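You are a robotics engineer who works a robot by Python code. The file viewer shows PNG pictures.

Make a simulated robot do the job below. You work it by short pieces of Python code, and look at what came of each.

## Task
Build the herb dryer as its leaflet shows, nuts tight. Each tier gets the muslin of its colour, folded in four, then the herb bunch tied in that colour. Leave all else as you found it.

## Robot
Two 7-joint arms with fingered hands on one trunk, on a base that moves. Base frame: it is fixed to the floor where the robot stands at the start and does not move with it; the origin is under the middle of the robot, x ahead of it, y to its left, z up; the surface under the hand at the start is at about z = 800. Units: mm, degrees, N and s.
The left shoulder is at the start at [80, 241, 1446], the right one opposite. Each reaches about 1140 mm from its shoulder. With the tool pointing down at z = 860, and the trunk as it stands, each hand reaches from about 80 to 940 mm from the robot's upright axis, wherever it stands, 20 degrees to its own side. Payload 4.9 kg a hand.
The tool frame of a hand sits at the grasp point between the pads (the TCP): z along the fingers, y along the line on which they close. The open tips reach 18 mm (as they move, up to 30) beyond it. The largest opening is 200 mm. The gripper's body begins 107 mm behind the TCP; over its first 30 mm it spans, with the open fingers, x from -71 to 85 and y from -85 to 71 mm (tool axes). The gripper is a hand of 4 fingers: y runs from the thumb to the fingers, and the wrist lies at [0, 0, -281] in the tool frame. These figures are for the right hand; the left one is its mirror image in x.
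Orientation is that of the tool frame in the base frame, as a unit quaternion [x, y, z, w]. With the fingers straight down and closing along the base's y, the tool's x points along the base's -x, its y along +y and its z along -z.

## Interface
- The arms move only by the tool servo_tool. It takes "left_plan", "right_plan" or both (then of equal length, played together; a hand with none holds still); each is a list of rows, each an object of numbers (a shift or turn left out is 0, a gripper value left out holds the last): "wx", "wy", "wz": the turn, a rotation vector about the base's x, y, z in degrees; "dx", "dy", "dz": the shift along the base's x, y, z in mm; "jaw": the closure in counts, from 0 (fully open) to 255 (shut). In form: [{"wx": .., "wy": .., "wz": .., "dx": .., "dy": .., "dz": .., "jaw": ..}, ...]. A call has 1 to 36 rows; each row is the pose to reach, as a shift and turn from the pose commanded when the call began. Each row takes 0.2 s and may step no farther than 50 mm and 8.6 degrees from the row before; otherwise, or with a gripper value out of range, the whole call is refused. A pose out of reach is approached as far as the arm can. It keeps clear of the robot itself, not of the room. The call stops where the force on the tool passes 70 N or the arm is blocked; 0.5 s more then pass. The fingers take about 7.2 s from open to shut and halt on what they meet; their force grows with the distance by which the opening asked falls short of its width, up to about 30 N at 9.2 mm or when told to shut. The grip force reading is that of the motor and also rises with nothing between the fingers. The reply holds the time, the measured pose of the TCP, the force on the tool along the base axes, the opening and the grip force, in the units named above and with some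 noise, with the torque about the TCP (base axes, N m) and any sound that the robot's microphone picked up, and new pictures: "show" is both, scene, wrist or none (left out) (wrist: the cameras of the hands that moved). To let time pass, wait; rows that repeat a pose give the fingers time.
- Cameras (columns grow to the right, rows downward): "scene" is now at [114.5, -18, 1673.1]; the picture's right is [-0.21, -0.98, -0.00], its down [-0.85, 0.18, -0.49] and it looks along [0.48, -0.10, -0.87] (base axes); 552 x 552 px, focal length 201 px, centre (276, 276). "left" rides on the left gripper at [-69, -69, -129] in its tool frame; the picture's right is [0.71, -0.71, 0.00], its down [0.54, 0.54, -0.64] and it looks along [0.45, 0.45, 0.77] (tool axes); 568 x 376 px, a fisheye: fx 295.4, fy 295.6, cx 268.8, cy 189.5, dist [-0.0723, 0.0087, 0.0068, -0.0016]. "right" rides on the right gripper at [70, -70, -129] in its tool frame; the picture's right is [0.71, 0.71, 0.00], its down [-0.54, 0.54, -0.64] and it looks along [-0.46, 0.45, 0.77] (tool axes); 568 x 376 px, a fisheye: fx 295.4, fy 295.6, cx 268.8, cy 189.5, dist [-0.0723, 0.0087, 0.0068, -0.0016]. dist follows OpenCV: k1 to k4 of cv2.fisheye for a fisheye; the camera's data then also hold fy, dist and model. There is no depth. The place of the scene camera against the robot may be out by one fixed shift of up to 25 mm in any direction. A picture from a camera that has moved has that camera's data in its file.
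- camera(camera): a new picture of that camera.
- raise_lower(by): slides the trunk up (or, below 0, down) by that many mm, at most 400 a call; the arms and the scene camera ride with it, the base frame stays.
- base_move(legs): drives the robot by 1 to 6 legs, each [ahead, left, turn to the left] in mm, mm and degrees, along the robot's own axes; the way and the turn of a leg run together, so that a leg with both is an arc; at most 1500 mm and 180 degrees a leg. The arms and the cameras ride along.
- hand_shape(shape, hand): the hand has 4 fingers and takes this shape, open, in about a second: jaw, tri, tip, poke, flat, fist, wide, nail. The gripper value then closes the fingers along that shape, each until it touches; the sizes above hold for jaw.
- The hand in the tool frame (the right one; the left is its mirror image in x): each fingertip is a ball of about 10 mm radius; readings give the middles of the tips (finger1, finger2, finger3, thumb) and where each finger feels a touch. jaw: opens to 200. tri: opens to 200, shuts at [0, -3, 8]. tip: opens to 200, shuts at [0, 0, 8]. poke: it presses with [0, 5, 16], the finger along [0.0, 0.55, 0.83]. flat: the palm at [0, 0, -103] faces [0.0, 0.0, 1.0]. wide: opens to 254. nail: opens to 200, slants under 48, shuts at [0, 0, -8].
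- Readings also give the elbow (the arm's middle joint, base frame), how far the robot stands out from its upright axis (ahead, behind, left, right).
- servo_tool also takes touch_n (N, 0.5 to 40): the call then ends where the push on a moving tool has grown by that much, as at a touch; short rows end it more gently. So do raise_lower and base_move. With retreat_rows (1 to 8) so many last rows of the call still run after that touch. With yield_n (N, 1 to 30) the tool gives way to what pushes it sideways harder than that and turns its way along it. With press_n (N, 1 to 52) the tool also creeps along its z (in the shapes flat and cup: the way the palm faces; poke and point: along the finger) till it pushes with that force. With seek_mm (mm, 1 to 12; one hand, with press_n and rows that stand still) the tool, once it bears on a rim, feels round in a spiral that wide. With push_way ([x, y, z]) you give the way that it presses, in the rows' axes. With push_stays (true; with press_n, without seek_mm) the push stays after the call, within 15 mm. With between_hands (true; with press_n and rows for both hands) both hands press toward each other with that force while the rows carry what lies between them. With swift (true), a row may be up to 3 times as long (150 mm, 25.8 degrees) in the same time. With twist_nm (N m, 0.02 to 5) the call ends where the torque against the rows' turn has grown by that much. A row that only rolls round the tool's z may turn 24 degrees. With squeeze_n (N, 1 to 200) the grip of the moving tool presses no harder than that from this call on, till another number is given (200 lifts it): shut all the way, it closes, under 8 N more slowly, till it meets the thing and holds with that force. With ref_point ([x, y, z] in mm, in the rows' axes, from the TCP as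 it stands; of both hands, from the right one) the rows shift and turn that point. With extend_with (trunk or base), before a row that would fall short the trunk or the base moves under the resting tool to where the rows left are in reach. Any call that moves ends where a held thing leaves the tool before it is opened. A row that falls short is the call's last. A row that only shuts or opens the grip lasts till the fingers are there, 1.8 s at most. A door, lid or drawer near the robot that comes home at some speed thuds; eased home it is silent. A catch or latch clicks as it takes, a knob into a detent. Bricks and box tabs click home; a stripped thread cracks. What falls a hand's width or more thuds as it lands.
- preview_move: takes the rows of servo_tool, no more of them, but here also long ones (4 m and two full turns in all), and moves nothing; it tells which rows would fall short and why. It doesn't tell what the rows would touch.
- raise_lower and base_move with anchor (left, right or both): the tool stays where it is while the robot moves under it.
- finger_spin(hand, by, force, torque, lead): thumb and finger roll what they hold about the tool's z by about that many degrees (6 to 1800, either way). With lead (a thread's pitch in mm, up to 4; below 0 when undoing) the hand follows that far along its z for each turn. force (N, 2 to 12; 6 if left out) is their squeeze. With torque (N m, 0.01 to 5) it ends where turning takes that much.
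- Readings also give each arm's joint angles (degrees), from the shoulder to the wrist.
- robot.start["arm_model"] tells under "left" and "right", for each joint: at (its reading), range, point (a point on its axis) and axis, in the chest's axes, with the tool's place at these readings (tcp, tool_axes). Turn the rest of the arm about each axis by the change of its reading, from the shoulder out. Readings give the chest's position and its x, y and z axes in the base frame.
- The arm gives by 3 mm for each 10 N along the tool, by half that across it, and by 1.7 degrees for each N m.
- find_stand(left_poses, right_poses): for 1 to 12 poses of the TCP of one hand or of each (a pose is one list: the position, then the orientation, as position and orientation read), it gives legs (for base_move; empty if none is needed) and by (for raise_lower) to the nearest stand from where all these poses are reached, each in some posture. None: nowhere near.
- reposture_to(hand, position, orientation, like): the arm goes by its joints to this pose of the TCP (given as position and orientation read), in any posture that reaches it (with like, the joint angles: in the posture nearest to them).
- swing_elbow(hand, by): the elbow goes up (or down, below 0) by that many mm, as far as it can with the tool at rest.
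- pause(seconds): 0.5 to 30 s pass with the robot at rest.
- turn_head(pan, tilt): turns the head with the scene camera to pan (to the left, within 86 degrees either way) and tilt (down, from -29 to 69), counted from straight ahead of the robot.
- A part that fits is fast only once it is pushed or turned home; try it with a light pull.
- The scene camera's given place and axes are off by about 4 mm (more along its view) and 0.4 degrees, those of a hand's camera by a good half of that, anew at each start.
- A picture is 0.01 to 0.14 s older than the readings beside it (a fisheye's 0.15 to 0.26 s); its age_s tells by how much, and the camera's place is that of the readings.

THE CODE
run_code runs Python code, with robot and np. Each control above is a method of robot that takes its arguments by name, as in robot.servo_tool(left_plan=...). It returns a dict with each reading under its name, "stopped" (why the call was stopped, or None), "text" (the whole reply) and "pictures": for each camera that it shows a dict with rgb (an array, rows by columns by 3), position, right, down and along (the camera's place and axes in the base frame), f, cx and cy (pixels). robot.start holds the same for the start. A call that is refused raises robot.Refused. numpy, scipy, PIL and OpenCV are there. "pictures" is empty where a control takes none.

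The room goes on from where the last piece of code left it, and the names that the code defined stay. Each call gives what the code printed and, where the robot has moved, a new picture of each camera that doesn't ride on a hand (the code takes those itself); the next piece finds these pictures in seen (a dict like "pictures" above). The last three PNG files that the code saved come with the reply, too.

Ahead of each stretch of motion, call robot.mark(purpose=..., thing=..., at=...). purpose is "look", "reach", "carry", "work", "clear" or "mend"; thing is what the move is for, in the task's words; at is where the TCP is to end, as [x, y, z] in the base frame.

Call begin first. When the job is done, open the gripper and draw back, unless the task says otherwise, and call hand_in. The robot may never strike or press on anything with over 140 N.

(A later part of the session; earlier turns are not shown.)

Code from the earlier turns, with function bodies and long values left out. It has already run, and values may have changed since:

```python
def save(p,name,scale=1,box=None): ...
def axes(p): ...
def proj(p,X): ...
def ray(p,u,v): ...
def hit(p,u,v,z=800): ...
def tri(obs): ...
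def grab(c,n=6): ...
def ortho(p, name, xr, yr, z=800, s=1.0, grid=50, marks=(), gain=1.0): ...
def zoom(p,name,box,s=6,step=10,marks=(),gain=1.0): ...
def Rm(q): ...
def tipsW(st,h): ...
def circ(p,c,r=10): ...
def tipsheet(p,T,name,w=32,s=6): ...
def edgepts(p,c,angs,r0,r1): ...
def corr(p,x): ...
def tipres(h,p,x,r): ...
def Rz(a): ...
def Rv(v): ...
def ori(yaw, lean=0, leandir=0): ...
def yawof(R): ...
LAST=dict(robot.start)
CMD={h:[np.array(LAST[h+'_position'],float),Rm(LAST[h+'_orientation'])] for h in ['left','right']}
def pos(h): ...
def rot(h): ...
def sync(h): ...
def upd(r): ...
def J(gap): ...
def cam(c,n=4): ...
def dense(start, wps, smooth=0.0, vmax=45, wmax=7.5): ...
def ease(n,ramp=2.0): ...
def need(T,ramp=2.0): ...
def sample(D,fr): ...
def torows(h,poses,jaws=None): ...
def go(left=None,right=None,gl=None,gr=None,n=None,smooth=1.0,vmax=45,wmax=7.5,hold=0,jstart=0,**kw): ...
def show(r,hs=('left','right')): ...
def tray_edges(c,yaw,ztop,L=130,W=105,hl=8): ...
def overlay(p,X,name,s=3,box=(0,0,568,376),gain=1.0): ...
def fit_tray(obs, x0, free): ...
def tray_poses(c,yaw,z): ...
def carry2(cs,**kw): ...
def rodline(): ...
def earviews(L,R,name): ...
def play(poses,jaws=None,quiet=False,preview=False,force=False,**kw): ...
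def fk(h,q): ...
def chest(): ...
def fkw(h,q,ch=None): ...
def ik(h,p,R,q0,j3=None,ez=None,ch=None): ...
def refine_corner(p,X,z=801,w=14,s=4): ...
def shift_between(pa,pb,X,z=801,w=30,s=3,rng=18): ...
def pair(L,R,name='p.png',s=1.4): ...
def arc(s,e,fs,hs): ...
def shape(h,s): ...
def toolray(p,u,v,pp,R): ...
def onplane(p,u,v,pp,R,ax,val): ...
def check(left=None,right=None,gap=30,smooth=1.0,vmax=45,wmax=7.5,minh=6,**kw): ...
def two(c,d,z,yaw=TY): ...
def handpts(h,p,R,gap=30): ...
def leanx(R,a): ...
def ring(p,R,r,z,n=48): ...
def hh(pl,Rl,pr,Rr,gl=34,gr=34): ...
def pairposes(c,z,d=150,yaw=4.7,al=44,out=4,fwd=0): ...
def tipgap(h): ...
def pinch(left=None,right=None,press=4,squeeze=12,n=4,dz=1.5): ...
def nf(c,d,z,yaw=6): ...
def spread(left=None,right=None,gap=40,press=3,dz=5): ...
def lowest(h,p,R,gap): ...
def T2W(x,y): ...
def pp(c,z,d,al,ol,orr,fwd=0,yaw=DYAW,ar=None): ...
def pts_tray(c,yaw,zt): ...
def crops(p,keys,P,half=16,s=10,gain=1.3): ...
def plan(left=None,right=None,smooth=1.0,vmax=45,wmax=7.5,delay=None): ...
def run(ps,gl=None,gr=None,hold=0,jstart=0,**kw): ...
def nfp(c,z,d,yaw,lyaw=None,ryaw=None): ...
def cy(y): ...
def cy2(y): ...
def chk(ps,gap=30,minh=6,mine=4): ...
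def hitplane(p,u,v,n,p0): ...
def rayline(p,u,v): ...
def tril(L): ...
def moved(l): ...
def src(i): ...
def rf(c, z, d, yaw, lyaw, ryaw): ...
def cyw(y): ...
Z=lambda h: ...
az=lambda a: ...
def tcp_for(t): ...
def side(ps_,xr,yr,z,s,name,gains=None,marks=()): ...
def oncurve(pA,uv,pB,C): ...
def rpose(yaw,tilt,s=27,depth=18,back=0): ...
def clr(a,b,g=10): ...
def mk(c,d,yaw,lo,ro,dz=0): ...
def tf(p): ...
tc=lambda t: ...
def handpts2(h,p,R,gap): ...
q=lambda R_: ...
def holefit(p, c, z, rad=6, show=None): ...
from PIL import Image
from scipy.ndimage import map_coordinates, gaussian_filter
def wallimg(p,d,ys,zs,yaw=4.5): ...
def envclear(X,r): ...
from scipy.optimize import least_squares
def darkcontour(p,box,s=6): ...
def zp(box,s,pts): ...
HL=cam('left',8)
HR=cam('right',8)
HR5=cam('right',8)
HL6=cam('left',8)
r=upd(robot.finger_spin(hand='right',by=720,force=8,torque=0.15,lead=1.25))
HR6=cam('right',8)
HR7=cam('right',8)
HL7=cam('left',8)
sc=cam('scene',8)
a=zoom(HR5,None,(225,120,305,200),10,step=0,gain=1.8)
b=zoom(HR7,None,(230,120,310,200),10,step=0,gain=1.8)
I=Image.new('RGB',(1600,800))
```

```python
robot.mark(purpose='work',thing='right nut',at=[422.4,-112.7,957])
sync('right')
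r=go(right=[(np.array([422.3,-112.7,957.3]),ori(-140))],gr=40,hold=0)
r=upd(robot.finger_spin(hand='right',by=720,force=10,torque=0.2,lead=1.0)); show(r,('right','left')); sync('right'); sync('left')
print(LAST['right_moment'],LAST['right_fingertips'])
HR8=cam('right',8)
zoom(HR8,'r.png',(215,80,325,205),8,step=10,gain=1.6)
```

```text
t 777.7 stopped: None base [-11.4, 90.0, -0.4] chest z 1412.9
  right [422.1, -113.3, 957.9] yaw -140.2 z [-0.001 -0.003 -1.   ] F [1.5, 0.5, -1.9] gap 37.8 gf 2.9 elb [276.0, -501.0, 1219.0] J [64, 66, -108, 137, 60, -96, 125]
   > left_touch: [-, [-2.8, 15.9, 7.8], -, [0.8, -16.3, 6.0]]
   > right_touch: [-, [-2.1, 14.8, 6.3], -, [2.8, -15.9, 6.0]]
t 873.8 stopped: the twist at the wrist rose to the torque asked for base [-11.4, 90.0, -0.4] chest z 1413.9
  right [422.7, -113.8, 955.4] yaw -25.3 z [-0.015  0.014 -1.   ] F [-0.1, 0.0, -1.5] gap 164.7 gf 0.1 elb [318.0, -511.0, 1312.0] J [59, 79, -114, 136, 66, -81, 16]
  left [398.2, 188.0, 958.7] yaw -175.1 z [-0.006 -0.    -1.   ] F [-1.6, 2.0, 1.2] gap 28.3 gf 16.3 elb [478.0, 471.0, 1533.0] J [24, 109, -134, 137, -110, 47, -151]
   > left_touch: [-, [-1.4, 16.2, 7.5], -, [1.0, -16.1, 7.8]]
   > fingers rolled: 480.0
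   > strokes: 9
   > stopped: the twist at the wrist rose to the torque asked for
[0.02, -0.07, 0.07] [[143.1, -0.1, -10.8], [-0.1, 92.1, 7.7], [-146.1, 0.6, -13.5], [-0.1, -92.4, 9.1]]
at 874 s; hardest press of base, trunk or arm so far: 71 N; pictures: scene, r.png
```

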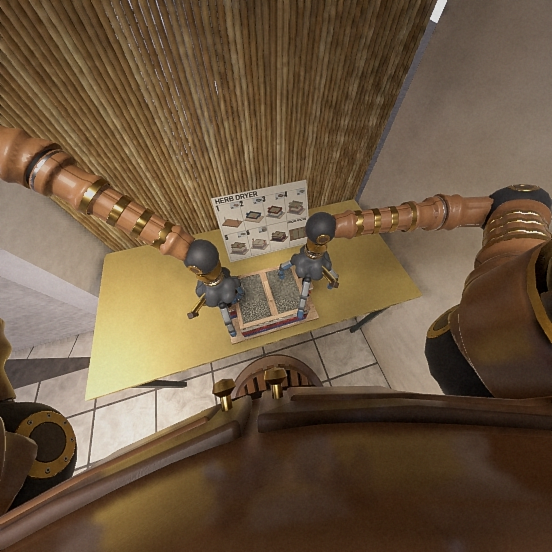

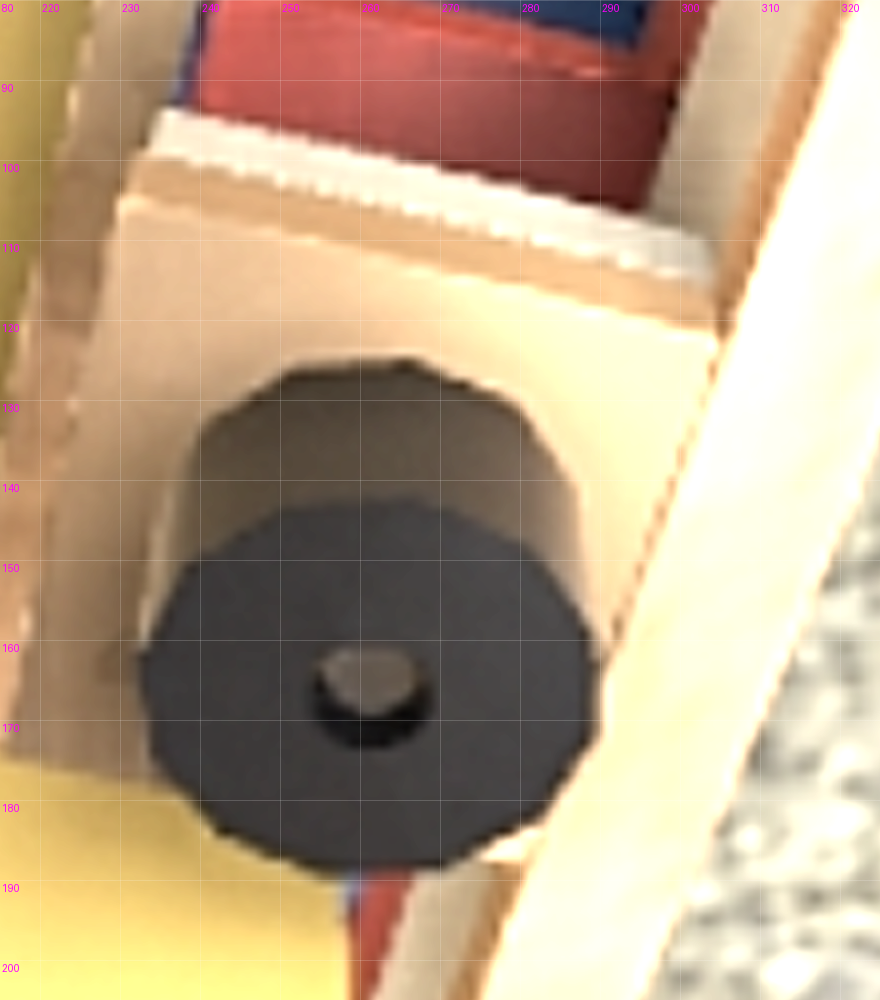

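```python
def nutfit(p,top,bot,zt,c):
    def res(q):
        x,y,ph=q; out=[]
        for pts,z in((top,zt),(bot,zt-20)):
            for u,v in pts:
                X=hit(p,u,v,z); a=np.degrees(np.arctan2(X[1]-y,X[0]-x)); k=np.round((a-ph)/30)*30+ph
                out+=[X[0]-x-15.85*np.cos(np.radians(k)),X[1]-y-15.85*np.sin(np.radians(k))]
        return out
    b=min([least_squares(res,[c[0],c[1],ph]) for ph in (0,10,20)],key=lambda s:s.cost)
    return np.round(b.x,2),np.sqrt(2*b.cost/len(b.fun)).round(2)
top=[(232,162),(233.5,174),(242,184.5),(256,190),(271,188.7),(284,181),(290,170.5),(289,159),(281,149),(268,142.7),(253,143),(240,150)]
bot=[(251.5,126.3),(266.5,125),(280,131),(240,134)]
for zt in (953,954,955,956): print(zt,nutfit(HR8,top,bot,zt,(422,-112)))
Image.fromarray(HR8['rgb']).resize((1136,752),Image.LANCZOS).save('r.png')
HL8=cam('left',8); Image.fromarray(HL8['rgb']).resize((1136,752),Image.LANCZOS).save('l.png')
print(np.round(tipsW(LAST,'right'),1))
```

```text
953 (array([ 422.46, -114.16,    7.76]), np.float64(0.46))
954 (array([ 421.84, -114.37,    7.76]), np.float64(0.46))
955 (array([ 421.23, -114.59,    7.76]), np.float64(0.48))
956 (array([ 420.61, -114.81,    7.77]), np.float64(0.52))
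[[ 293.5  -52.9  969. ]
 [ 462.   -30.5  948.2]
 [ 555.2 -175.8  966. ]
 [ 383.2 -197.3  945.8]]
at 876 s; hardest press of base, trunk or arm so far: 71 N; pictures: r.png, l.png
```

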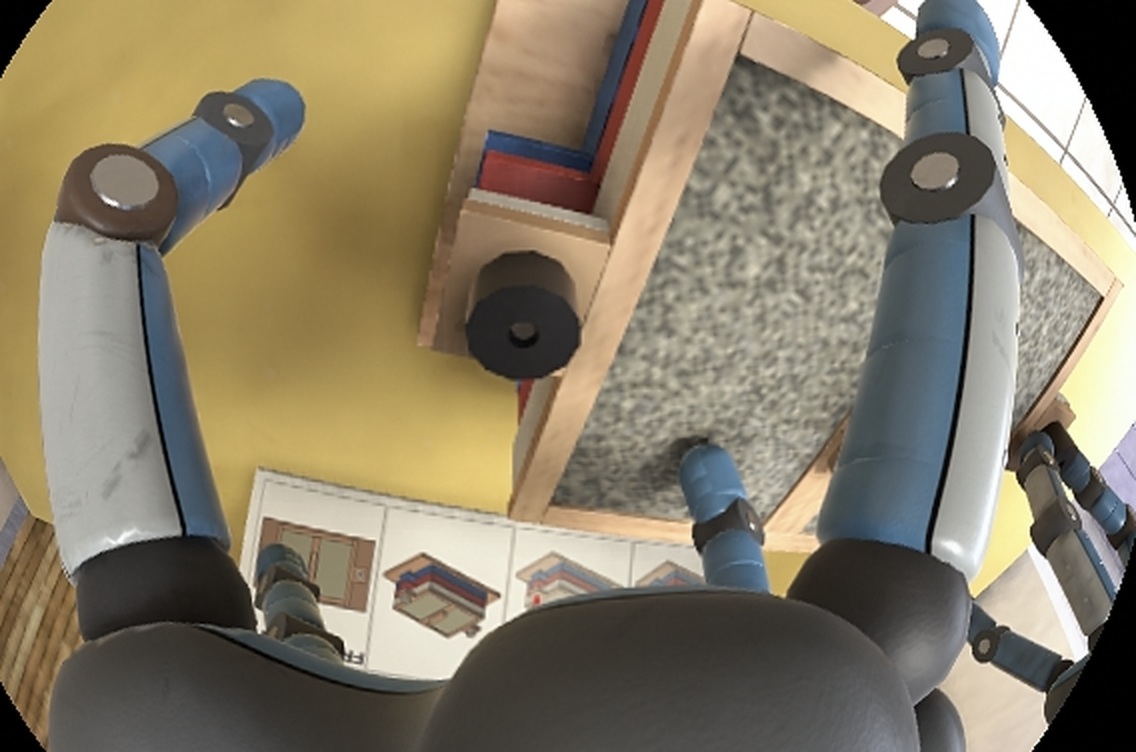

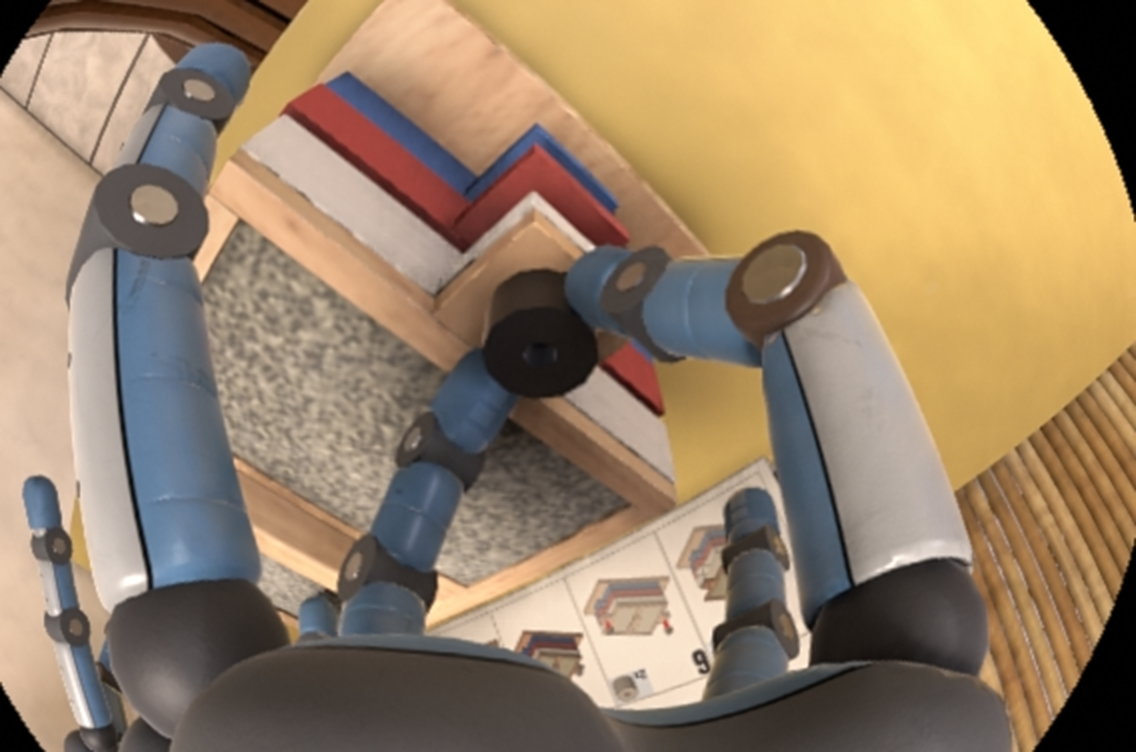

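```python
robot.mark(purpose='reach',thing='right nut',at=[422,-114,957])
sync('right')
pN=np.array([422.1,-114.2,956.5])
r=go(right=[(pN,ori(22.8))],gr=42,n=12,hold=1)
print(LAST['right_fingertips'])
r=go(right=[(CMD['right'][0]+0.7*(pN-pos('right'))*[1,1,0],ori(22.8))],gr=0,n=1,hold=2,squeeze_n=30)
print(LAST['right_fingertips'],LAST['right_moment'],np.round(tipsW(LAST,'right'),1))
HR9=cam('right',8)
zoom(HR9,'r.png',(215,80,325,205),7,step=10,gain=1.6)
```

```text
t 879.5 stopped: None base [-11.4, 90.0, -0.4] chest z 1413.0
  right [422.1, -114.1, 956.5] yaw 22.7 z [ 0.  0. -1.] F [0.1, 0.4, -2.3] gap 41.4 gf 0.0 elb [347.0, -501.0, 1369.0] J [55, 87, -118, 137, 67, -74, -27]
   > left_touch: [-, [-1.9, 15.7, 8.3], -, [0.4, -16.0, 7.1]]
[[145.2, 0.0, -12.5], [-0.3, 27.4, 6.4], [-142.7, 0.0, -11.8], [-0.8, -30.0, 6.6]]
t 881.9 stopped: None base [-11.4, 90.0, -0.4] chest z 1412.9
  right [422.0, -114.5, 955.6] yaw 22.8 z [-0.     0.002 -1.   ] F [1.6, 1.6, -5.6] gap 28.2 gf 30.2 elb [347.0, -502.0, 1369.0] J [55, 87, -118, 137, 67, -74, -27]
   > left_touch: [-, [-2.2, 16.2, 8.1], -, [0.8, -16.3, 7.6]]
   > right_touch: [-, [-0.3, 16.9, 6.1], -, [2.2, -14.9, 6.9]]
[[115.2, 0.0, 7.2], [-0.1, 22.3, 7.0], [-116.9, 0.3, 6.0], [0.1, -21.9, 6.7]] [-0.05, -0.04, 0.24] [[ 315.8 -159.2  948.4]
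 [ 413.4  -93.9  948.6]
 [ 529.6  -68.8  949.6]
 [ 430.4 -134.7  948.9]]
at 882 s; hardest press of base, trunk or arm so far: 71 N; pictures: scene, r.png
```

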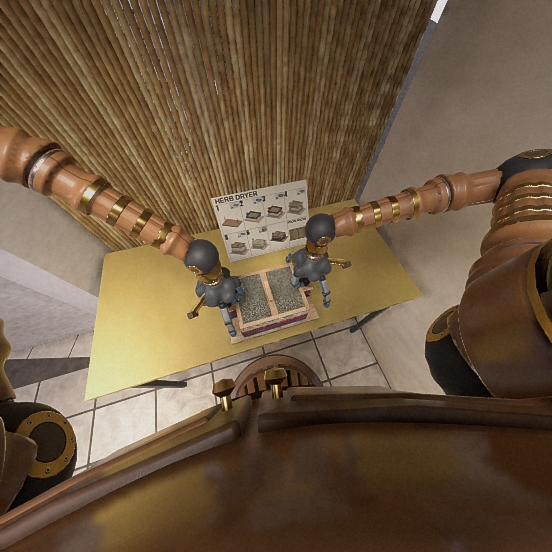

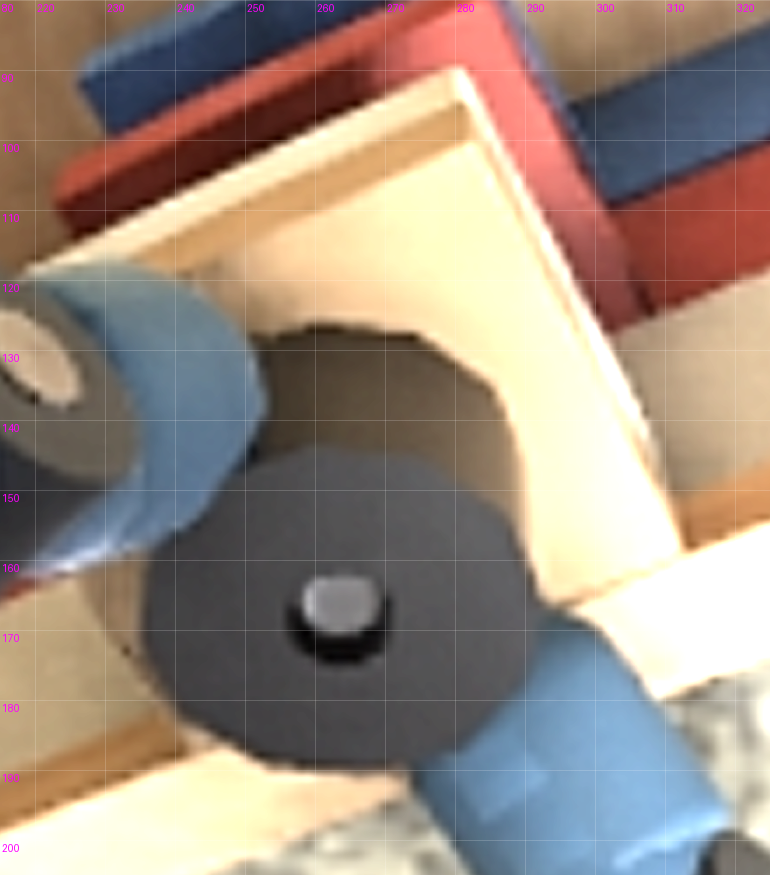

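```python
robot.mark(purpose='work',thing='right nut',at=[422,-114,956])
rw=[{'wz':-4.0*(i+1)} for i in range(20)]
r=upd(robot.servo_tool(right_plan=rw,twist_nm=0.7)); show(r,('right','left')); sync('right')
print(LAST['right_fingertips'],LAST['right_moment'],LAST['left_moment'])
HR10=cam('right',8)
zoom(HR10,'r.png',(215,80,325,205),7,step=10,gain=1.6)
```

```text
t 887.8 stopped: None base [-11.4, 90.0, -0.4] chest z 1414.4
  right [420.8, -116.6, 955.8] yaw -56.2 z [-0.    -0.004 -1.   ] F [-1.1, -5.4, -1.5] gap 27.5 gf 30.4 elb [298.0, -511.0, 1270.0] J [61, 73, -112, 137, 63, -89, 45]
  left [398.7, 189.7, 958.6] yaw -175.1 z [-0.004  0.006 -1.   ] F [0.1, 7.6, 1.8] gap 28.1 gf 16.0 elb [478.0, 471.0, 1534.0] J [24, 109, -134, 137, -110, 47, -151]
   > left_touch: [-, [-1.5, 14.9, 7.2], -, [2.4, -17.2, 6.7]]
   > right_touch: [-, [1.1, 13.3, 6.8], -, [0.5, -16.7, 7.2]]
[[115.1, -0.6, 5.8], [1.1, 19.3, 6.2], [-114.9, 0.3, 5.9], [0.1, -21.9, 6.7]] [-0.18, -0.06, 0.63] [-0.19, -0.02, -0.05]
at 888 s; hardest press of base, trunk or arm so far: 71 N; pictures: scene, r.png
```

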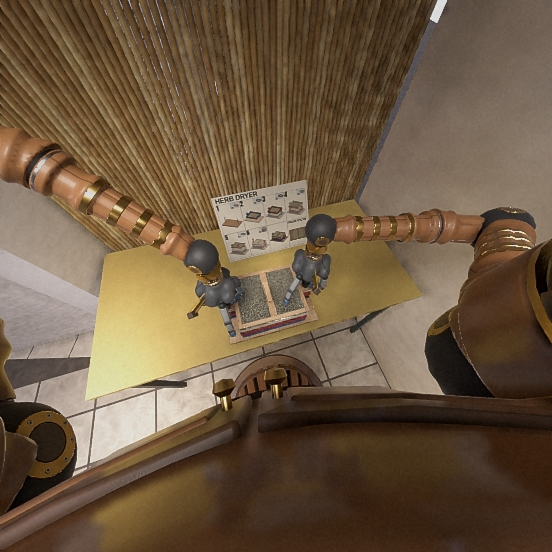

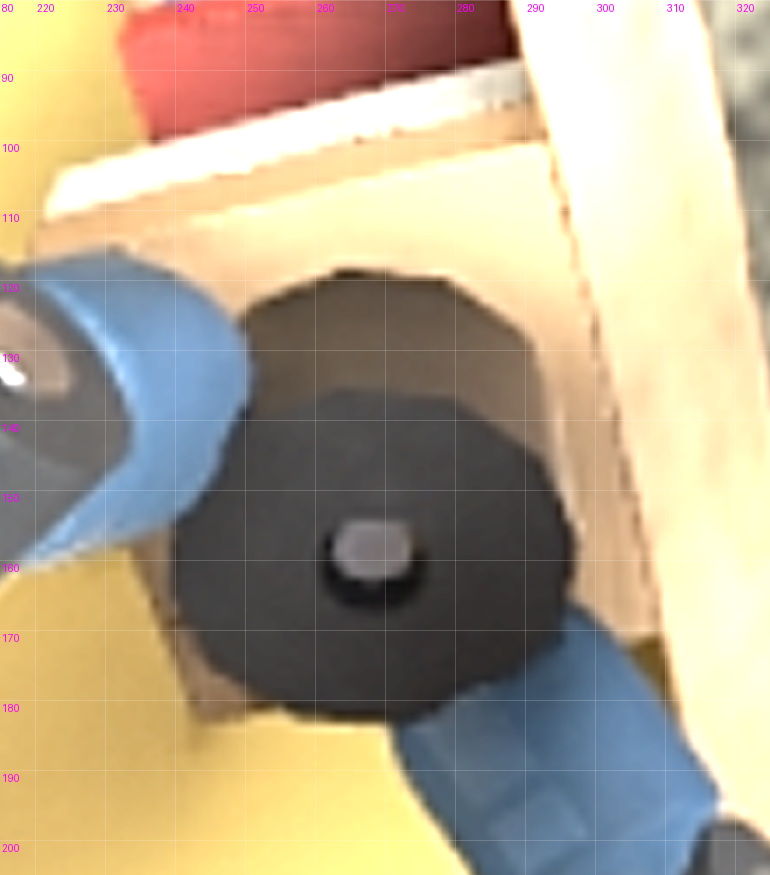

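```python
a=zoom(HR9,None,(225,115,305,195),10,step=0,gain=2.2); b=zoom(HR10,None,(228,107,308,187),10,step=0,gain=2.2)
I=Image.new('RGB',(1600,800)); I.paste(a,(0,0)); I.paste(b,(800,0)); I.save('r.png')
def outline(p,c0,zt,thr=None):
    # dark outline of the nut by rays from the picture of its middle
    g=gaussian_filter(p['rgb'].astype(float)[...,:2].mean(2),0.5)
    c=proj(p,np.array([c0[0],c0[1],zt-10])); out=[]
    for a in np.arange(0,360,3):
        t=np.arange(14,45,0.1); u=c[0]+t*np.cos(np.radians(a)); v=c[1]+t*np.sin(np.radians(a))
        s=map_coordinates(g,[v,u],order=1); B=map_coordinates(p['rgb'][...,2].astype(float)-p['rgb'][...,0],[v,u],order=1)
        d=np.gradient(s); i=np.argmax(d)
        if B[:min(i+25,len(t))].max()<12 and d[i]>3: out.append((u[i],v[i]))
    return np.array(out)
from scipy.spatial import ConvexHull
def silfit(p,c0,zt,r=15.85):
    P=outline(p,c0,zt)
    for it in range(2):
        c0=np.array(c0,float)
        def res(q,P=P):
            a=np.radians(q[2]+30*np.arange(12))
            X=np.vstack([np.c_[q[0]+r*np.cos(a),q[1]+r*np.sin(a),np.full(12,z)] for z in(zt,zt-20)])
            H=ConvexHull(proj(p,X)); return (P@H.equations[:,:2].T+H.equations[:,2]).max(1)-q[3]
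        b=min([least_squares(res,[c0[0],c0[1],ph,0],loss='soft_l1',f_scale=0.3) for ph in(0,7.5,15,22.5)],key=lambda s:s.cost)
        c0=b.x[:2]; P=outline(p,c0,zt)
    return np.round([b.x[0],b.x[1],b.x[2]%30,b.x[3]],2),len(b.fun),np.round(np.median(np.abs(b.fun)),2)
for nm,p in(('HR8',HR8),('HR9',HR9),('HR10',HR10)): print(nm,silfit(p,(422,-114),953.8))
```

```text
HR8 (array([ 4.2204e+02, -1.1437e+02,  1.0980e+01,  2.1000e-01]), 70, np.float64(0.24))
HR9 (array([ 4.2109e+02, -1.1464e+02,  1.0800e+00,  1.7000e-01]), 52, np.float64(0.43))
Traceback (most recent call last):
  File "code281", line 25, in <module>
    for nm,p in(('HR8',HR8),('HR9',HR9),('HR10',HR10)): print(nm,silfit(p,(422,-114),953.8))
                                                                 ~~~~~~^^^^^^^^^^^^^^^^^^^^
  File "code281", line 22, in silfit
    b=min([least_squares(res,[c0[0],c0[1],ph,0],loss='soft_l1',f_scale=0.3) for ph in(0,7.5,15,22.5)],key=lambda s:s.cost)
           ~~~~~~~~~~~~~^^^^^^^^^^^^^^^^^^^^^^^^^^^^^^^^^^^^^^^^^^^^^^^^^^^
  File "code281", line 21, in res
    H=ConvexHull(proj(p,X)); return (P@H.equations[:,:2].T+H.equations[:,2]).max(1)-q[3]
scipy.spatial._qhull.QhullError: QH6421 qhull internal error (qh_maxsimplex): qh.MAXwidth required for qh_maxsimplex.  Used to estimate determinate

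While executing:  | qhull i Qt
Options selected for Qhull 2020.2.r 2020/08/31:
  run-id 1121833561  incidence  Qtriangulate  _pre-merge  _zero-centrum
  _max-width  0  Error-roundoff 8.6e-12  _one-merge 4.3e-11
  _near-inside 2.1e-10  Visible-distance 1.7e-11  U-max-coplanar 1.7e-11
  Width-outside 3.4e-11  _wide-facet 1e-10  _maxoutside 5.1e-11

A Qhull internal error has occurred.  Please send the input and output to
qhull_bug@qhull.org. If you can duplicate the error with logging ('T4z'), please
include the log file.
at 888 s; hardest press of base, trunk or arm so far: 71 N; pictures: r.png
```

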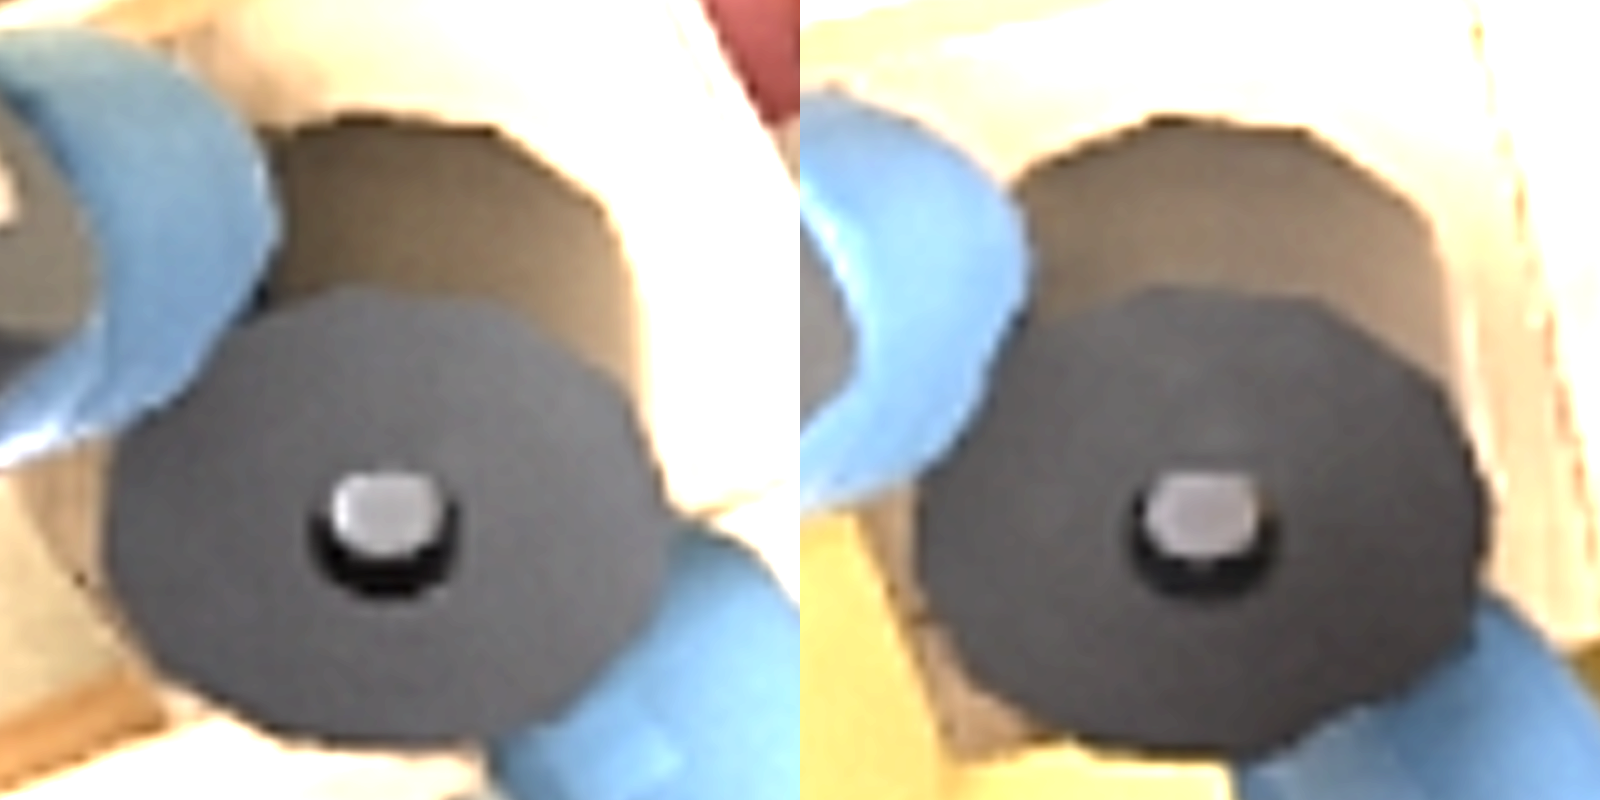

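```python
robot.mark(purpose='mend',thing='right nut',at=[417,-113,974])
sync('right')
p0=CMD['right'][0].copy()
r=go(right=[(p0+[-1.5,1.5,0.5],CMD['right'][1])],gr=52,n=1,hold=1,quiet=True)
r=go(right=[(np.array([417.5,-113.5,972.]),ori(-48)),(np.array([417,-113.3,975.]),ori(25))],gr=52,quiet=True)
r=shape('right','jaw'); show(r)
HR11=cam('right',8); HL11=cam('left',8)
zoom(HR11,'r.png',(220,100,300,180),12,step=5,gain=2.0)
Image.fromarray(np.vstack([HR11['rgb'],HL11['rgb']])).resize((994,1316),Image.LANCZOS).save('l.png')
```

```text
t 893.4 stopped: None base [-11.4, 90.0, -0.4] chest z 1414.0
  left [398.2, 188.5, 958.7] yaw -175.1 z [-0.006 -0.    -1.   ] F [-1.2, 4.2, 1.5] gap 28.1 gf 16.0 elb [478.0, 471.0, 1534.0] J [24, 109, -134, 137, -110, 47, -151]
  right [418.3, -111.8, 975.7] yaw 23.8 z [-0.006 -0.001 -1.   ] F [0.4, -0.5, 0.0] gap 190.4 gf 0.1 elb [345.0, -503.0, 1374.0] J [55, 87, -115, 138, 69, -76, -28]
   > left_touch: [-, [-1.4, 15.1, 8.5], -, [0.6, -16.3, 6.8]]
at 894 s; hardest press of base, trunk or arm so far: 71 N; pictures: scene, r.png, l.png
```

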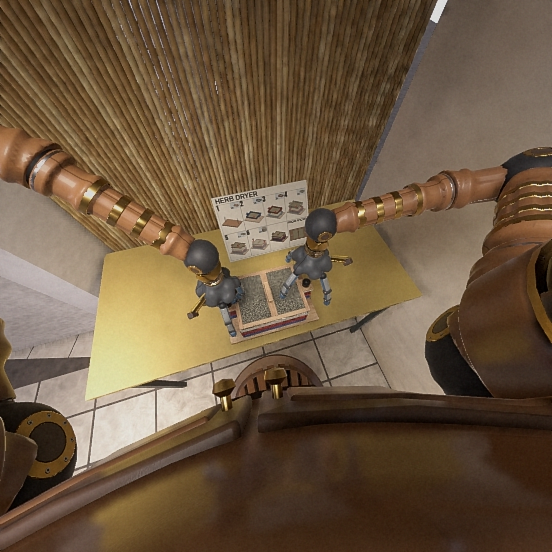

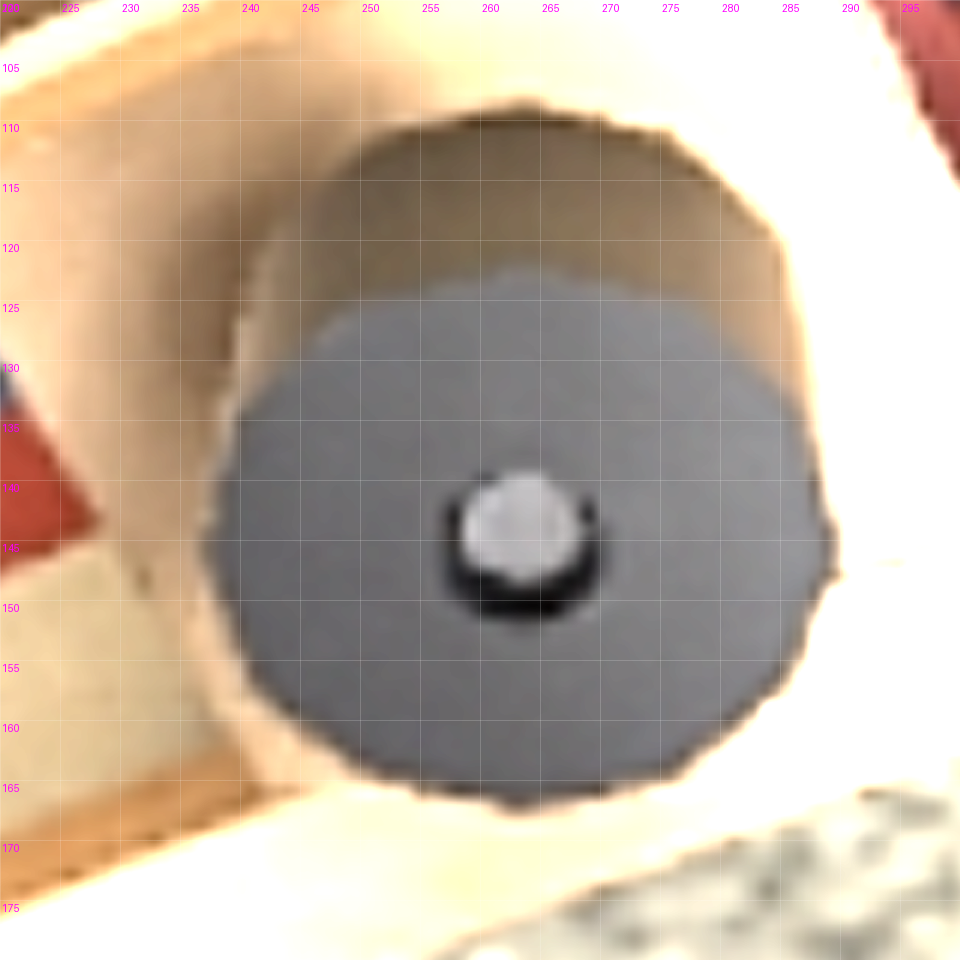

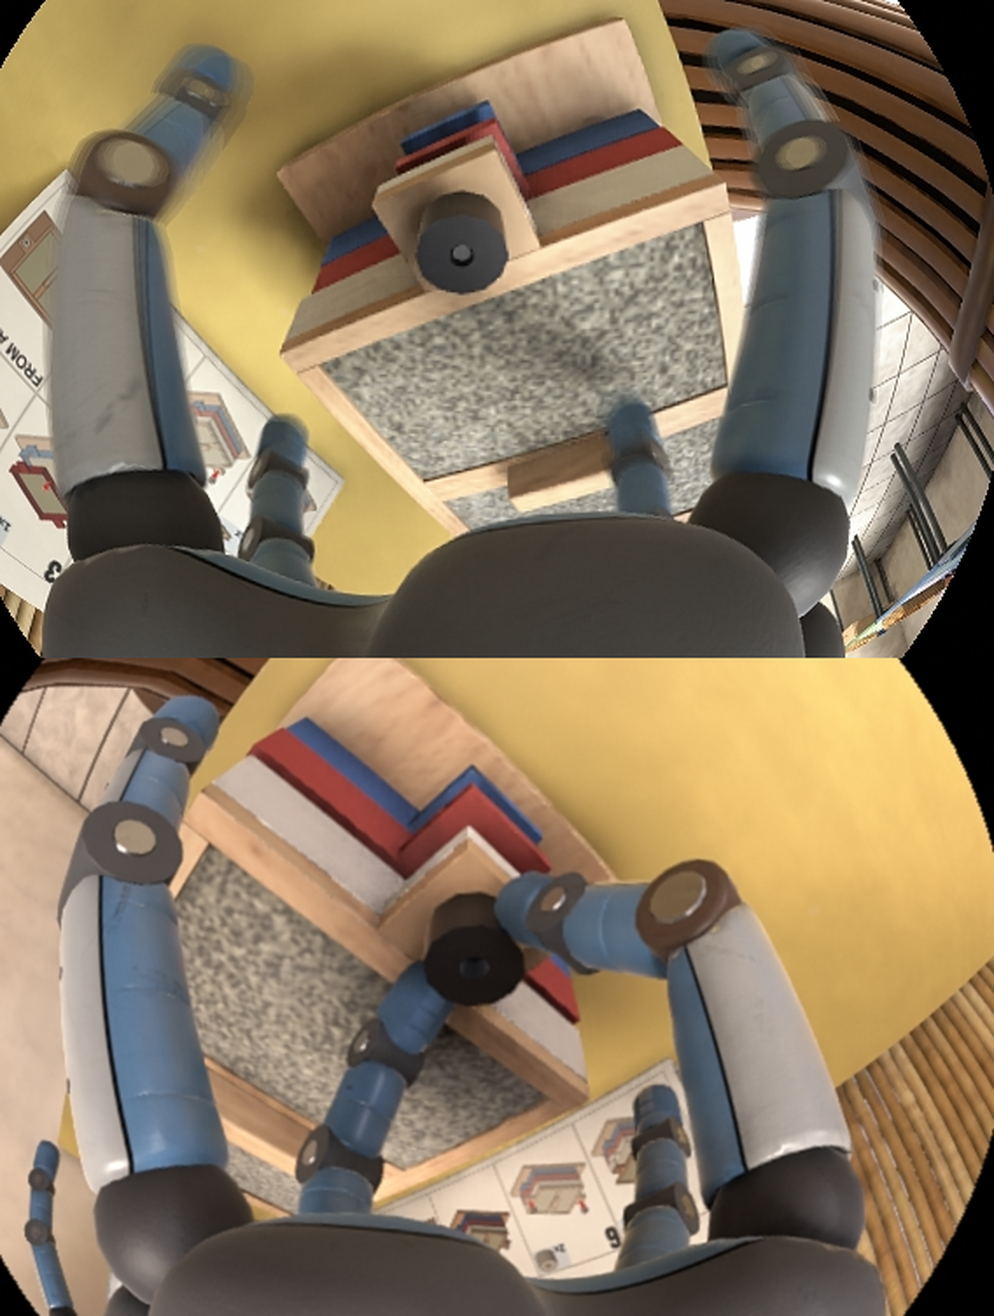

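```python
c=hit(HR11,263.6,145.6,953.8); print(c)
robot.mark(purpose='reach',thing='right nut',at=[round(c[0]),round(c[1]),956])
sync('right')
pN=np.array([c[0],c[1],956.5])
r=go(right=[(np.array([c[0],c[1],968.]),ori(23.8)),(pN,ori(23.8))],gr=44,n=10,hold=2)
print(LAST['right_fingertips'])
r=go(right=[(CMD['right'][0]+0.7*(pN-pos('right'))*[1,1,0],ori(23.8))],gr=0,n=1,hold=2,squeeze_n=30)
print(LAST['right_fingertips'],LAST['right_moment'],np.round(tipsW(LAST,'right'),1))
HR12=cam('right',8)
zoom(HR12,'r.png',(205,100,325,220),8,step=10,gain=1.8)
```

```text
[ 416.57833619 -114.38355656  953.8       ]
t 896.7 stopped: None base [-11.4, 90.0, -0.4] chest z 1412.9
  right [416.1, -114.4, 956.6] yaw 23.8 z [ 0.005  0.005 -1.   ] F [0.1, 1.4, -0.7] gap 47.6 gf 0.1 elb [342.0, -505.0, 1364.0] J [56, 86, -118, 138, 66, -74, -28]
   > left_touch: [-, [-2.3, 14.4, 8.2], -, [1.2, -16.0, 7.1]]
[[29.4, -0.7, 7.1], [-0.6, 29.0, 7.2], [-29.3, 0.6, 6.9], [-0.2, -33.9, 6.9]]
t 898.5 stopped: None base [-11.4, 90.0, -0.4] chest z 1412.9
  right [416.7, -115.2, 955.1] yaw 23.5 z [ 0.003  0.005 -1.   ] F [0.5, -1.1, -0.3] gap 34.8 gf 30.0 elb [342.0, -505.0, 1363.0] J [56, 86, -118, 138, 66, -74, -28]
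   > left_touch: [-, [-2.2, 14.8, 7.7], -, [1.1, -15.9, 6.3]]
   > right_touch: [[14.7, -1.4, 4.4], [1.4, 15.6, 4.1], [-15.0, 0.9, 3.4], [-1.0, -15.2, 5.8]]
[[20.7, 0.4, 3.9], [-0.3, 21.9, 3.6], [-22.5, -0.1, 4.3], [-0.1, -21.1, 6.0]] [-0.34, 0.1, 0.19] [[ 397.6 -123.1  951.1]
 [ 408.2  -95.   951.6]
 [ 437.4 -106.3  950.9]
 [ 425.2 -134.5  949. ]]
at 899 s; hardest press of base, trunk or arm so far: 71 N; pictures: scene, r.png
```

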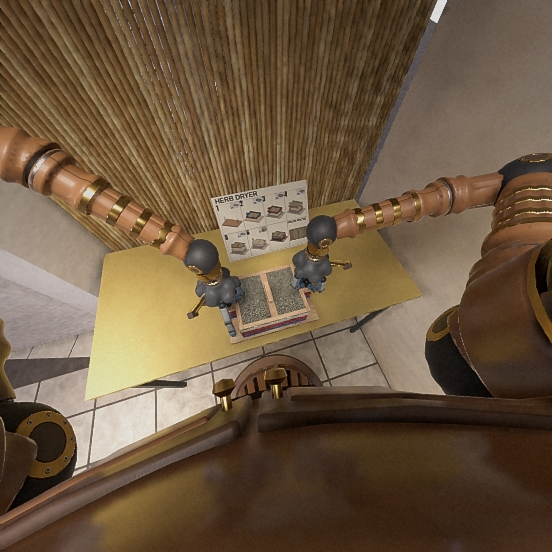

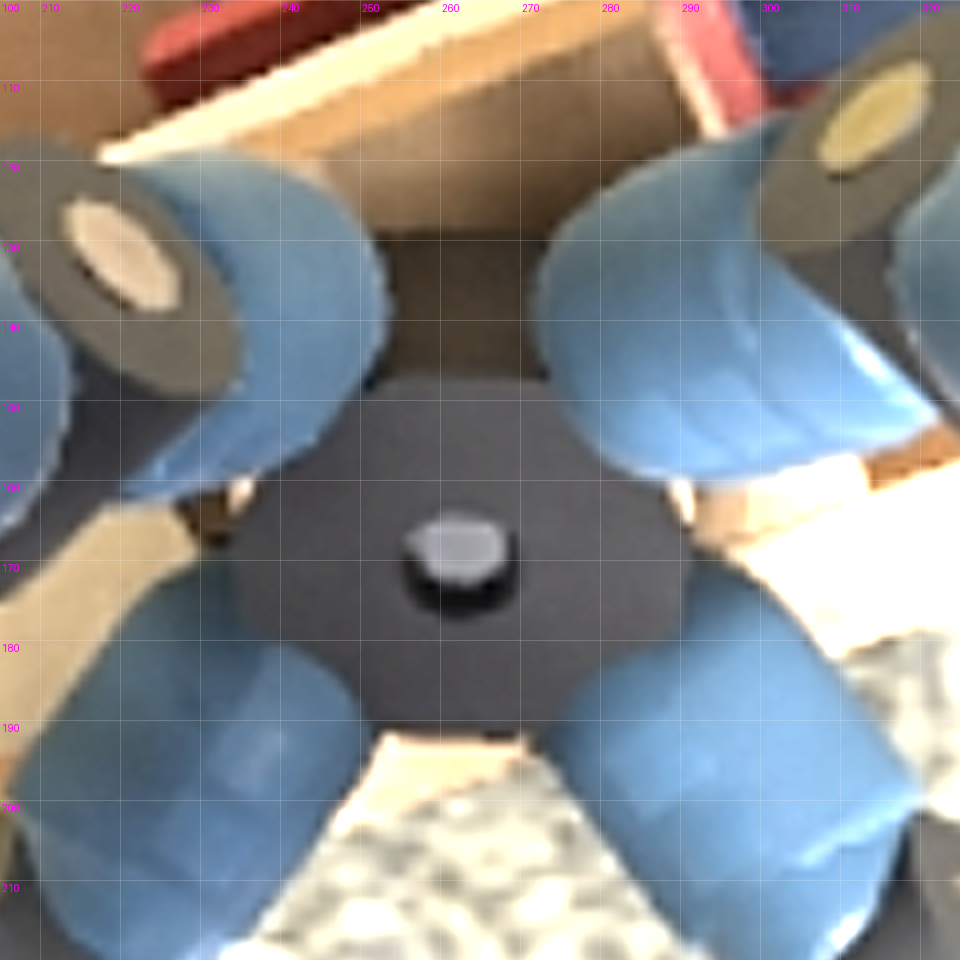

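```python
robot.mark(purpose='work',thing='right nut',at=[417,-115,955])
rw=[{'wz':-4.0*(i+1)} for i in range(36)]
r=upd(robot.servo_tool(right_plan=rw,twist_nm=0.6)); show(r,('right','left')); sync('right')
print(LAST['right_fingertips'],LAST['right_moment'],LAST['left_moment'])
HR13=cam('right',8)
zoom(HR13,'r.png',(205,100,325,220),8,step=10,gain=1.8)
```

```text
t 904.2 stopped: stopped in row 14 (right hand): the torque grew by the amount asked; the commanded pose is now the measured one base [-11.4, 90.0, -0.4] chest z 1414.8
  right [416.8, -115.1, 954.8] yaw -24.7 z [ 0.002 -0.002 -1.   ] F [-1.4, -3.4, -2.1] gap 34.5 gf 30.2 elb [314.0, -511.0, 1302.0] J [60, 78, -114, 137, 63, -84, 16]
  left [398.1, 188.1, 958.8] yaw -175.1 z [-0.006 -0.    -1.   ] F [-1.3, 4.1, 1.1] gap 27.9 gf 16.1 elb [478.0, 471.0, 1534.0] J [24, 109, -134, 137, -110, 47, -151]
   > left_touch: [-, [-2.2, 14.7, 8.0], -, [1.9, -16.1, 6.7]]
   > right_touch: [[14.9, -1.1, 3.6], [0.8, 14.9, 4.3], [-15.2, -0.3, 3.8], [-0.1, -14.1, 5.4]]
   > stopped in row 14 (right hand): the torque grew by the amount asked; the commanded pose is now the measured one
[[22.0, -1.1, 4.4], [1.1, 21.5, 3.6], [-21.1, 0.3, 3.6], [-0.1, -21.1, 6.0]] [0.39, 0.09, 0.74] [-0.25, -0.02, -0.02]
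at 904 s; hardest press of base, trunk or arm so far: 71 N; pictures: scene, r.png
```

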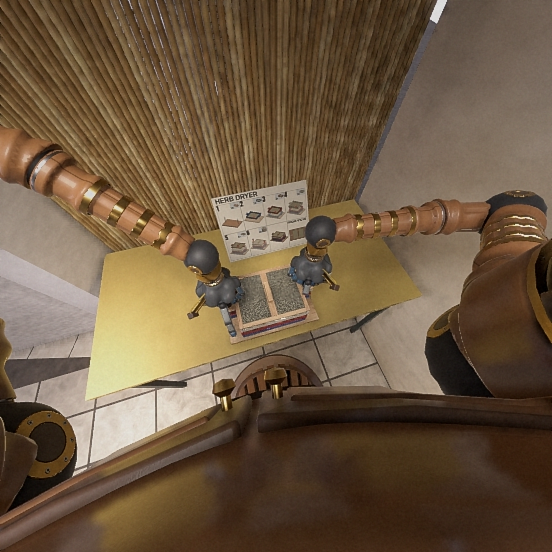

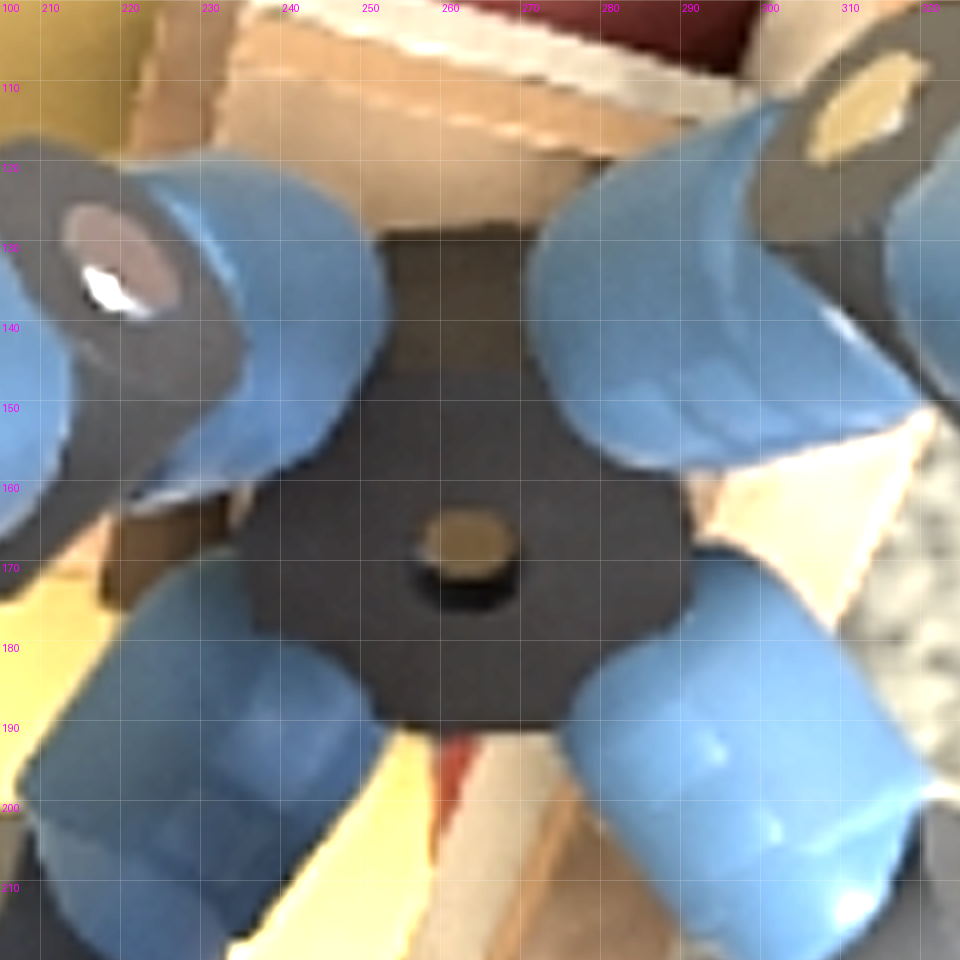

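```python
robot.mark(purpose='reach',thing='left nut',at=[398,188,974])
sync('left')
p0=CMD['left'][0].copy(); R0l=ori(-175.1)
r=go(left=[(p0,R0l)],gl=46,n=1,hold=0,quiet=True)
r=go(left=[(p0+[0,0,16],R0l)],gl=46,quiet=True)
r=shape('left','jaw'); show(r)
HL12=cam('left',8)
zoom(HL12,'l.png',(230,110,310,190),12,step=5,gain=2.5)
Image.fromarray(HL12['rgb']).resize((1136,752),Image.LANCZOS).save('s.png')
print([l for l in LAST['text'].split('\n') if 'allow' in l], LAST['right_moment'])
```

```text
t 907.2 stopped: None base [-11.4, 90.0, -0.4] chest z 1414.5
  left [397.4, 189.0, 974.8] yaw -175.2 z [ 0.002  0.    -1.   ] F [-1.2, 2.3, -1.4] gap 190.0 gf 0.1 elb [470.0, 501.0, 1521.0] J [28, 107, -128, 138, -109, 52, -154]
  right [416.7, -115.1, 954.8] yaw -24.5 z [ 0.002 -0.002 -1.   ] F [-1.6, -3.3, -2.1] gap 34.6 gf 30.4 elb [314.0, -511.0, 1302.0] J [60, 78, -114, 137, 63, -84, 16]
   > right_touch: [[14.8, -0.6, 4.1], [0.4, 15.0, 3.8], [-14.9, -1.1, 4.0], [0.1, -14.0, 5.9]]
[] [0.4, 0.11, 0.83]
at 907 s; hardest press of base, trunk or arm so far: 71 N; pictures: scene, l.png, s.png
```

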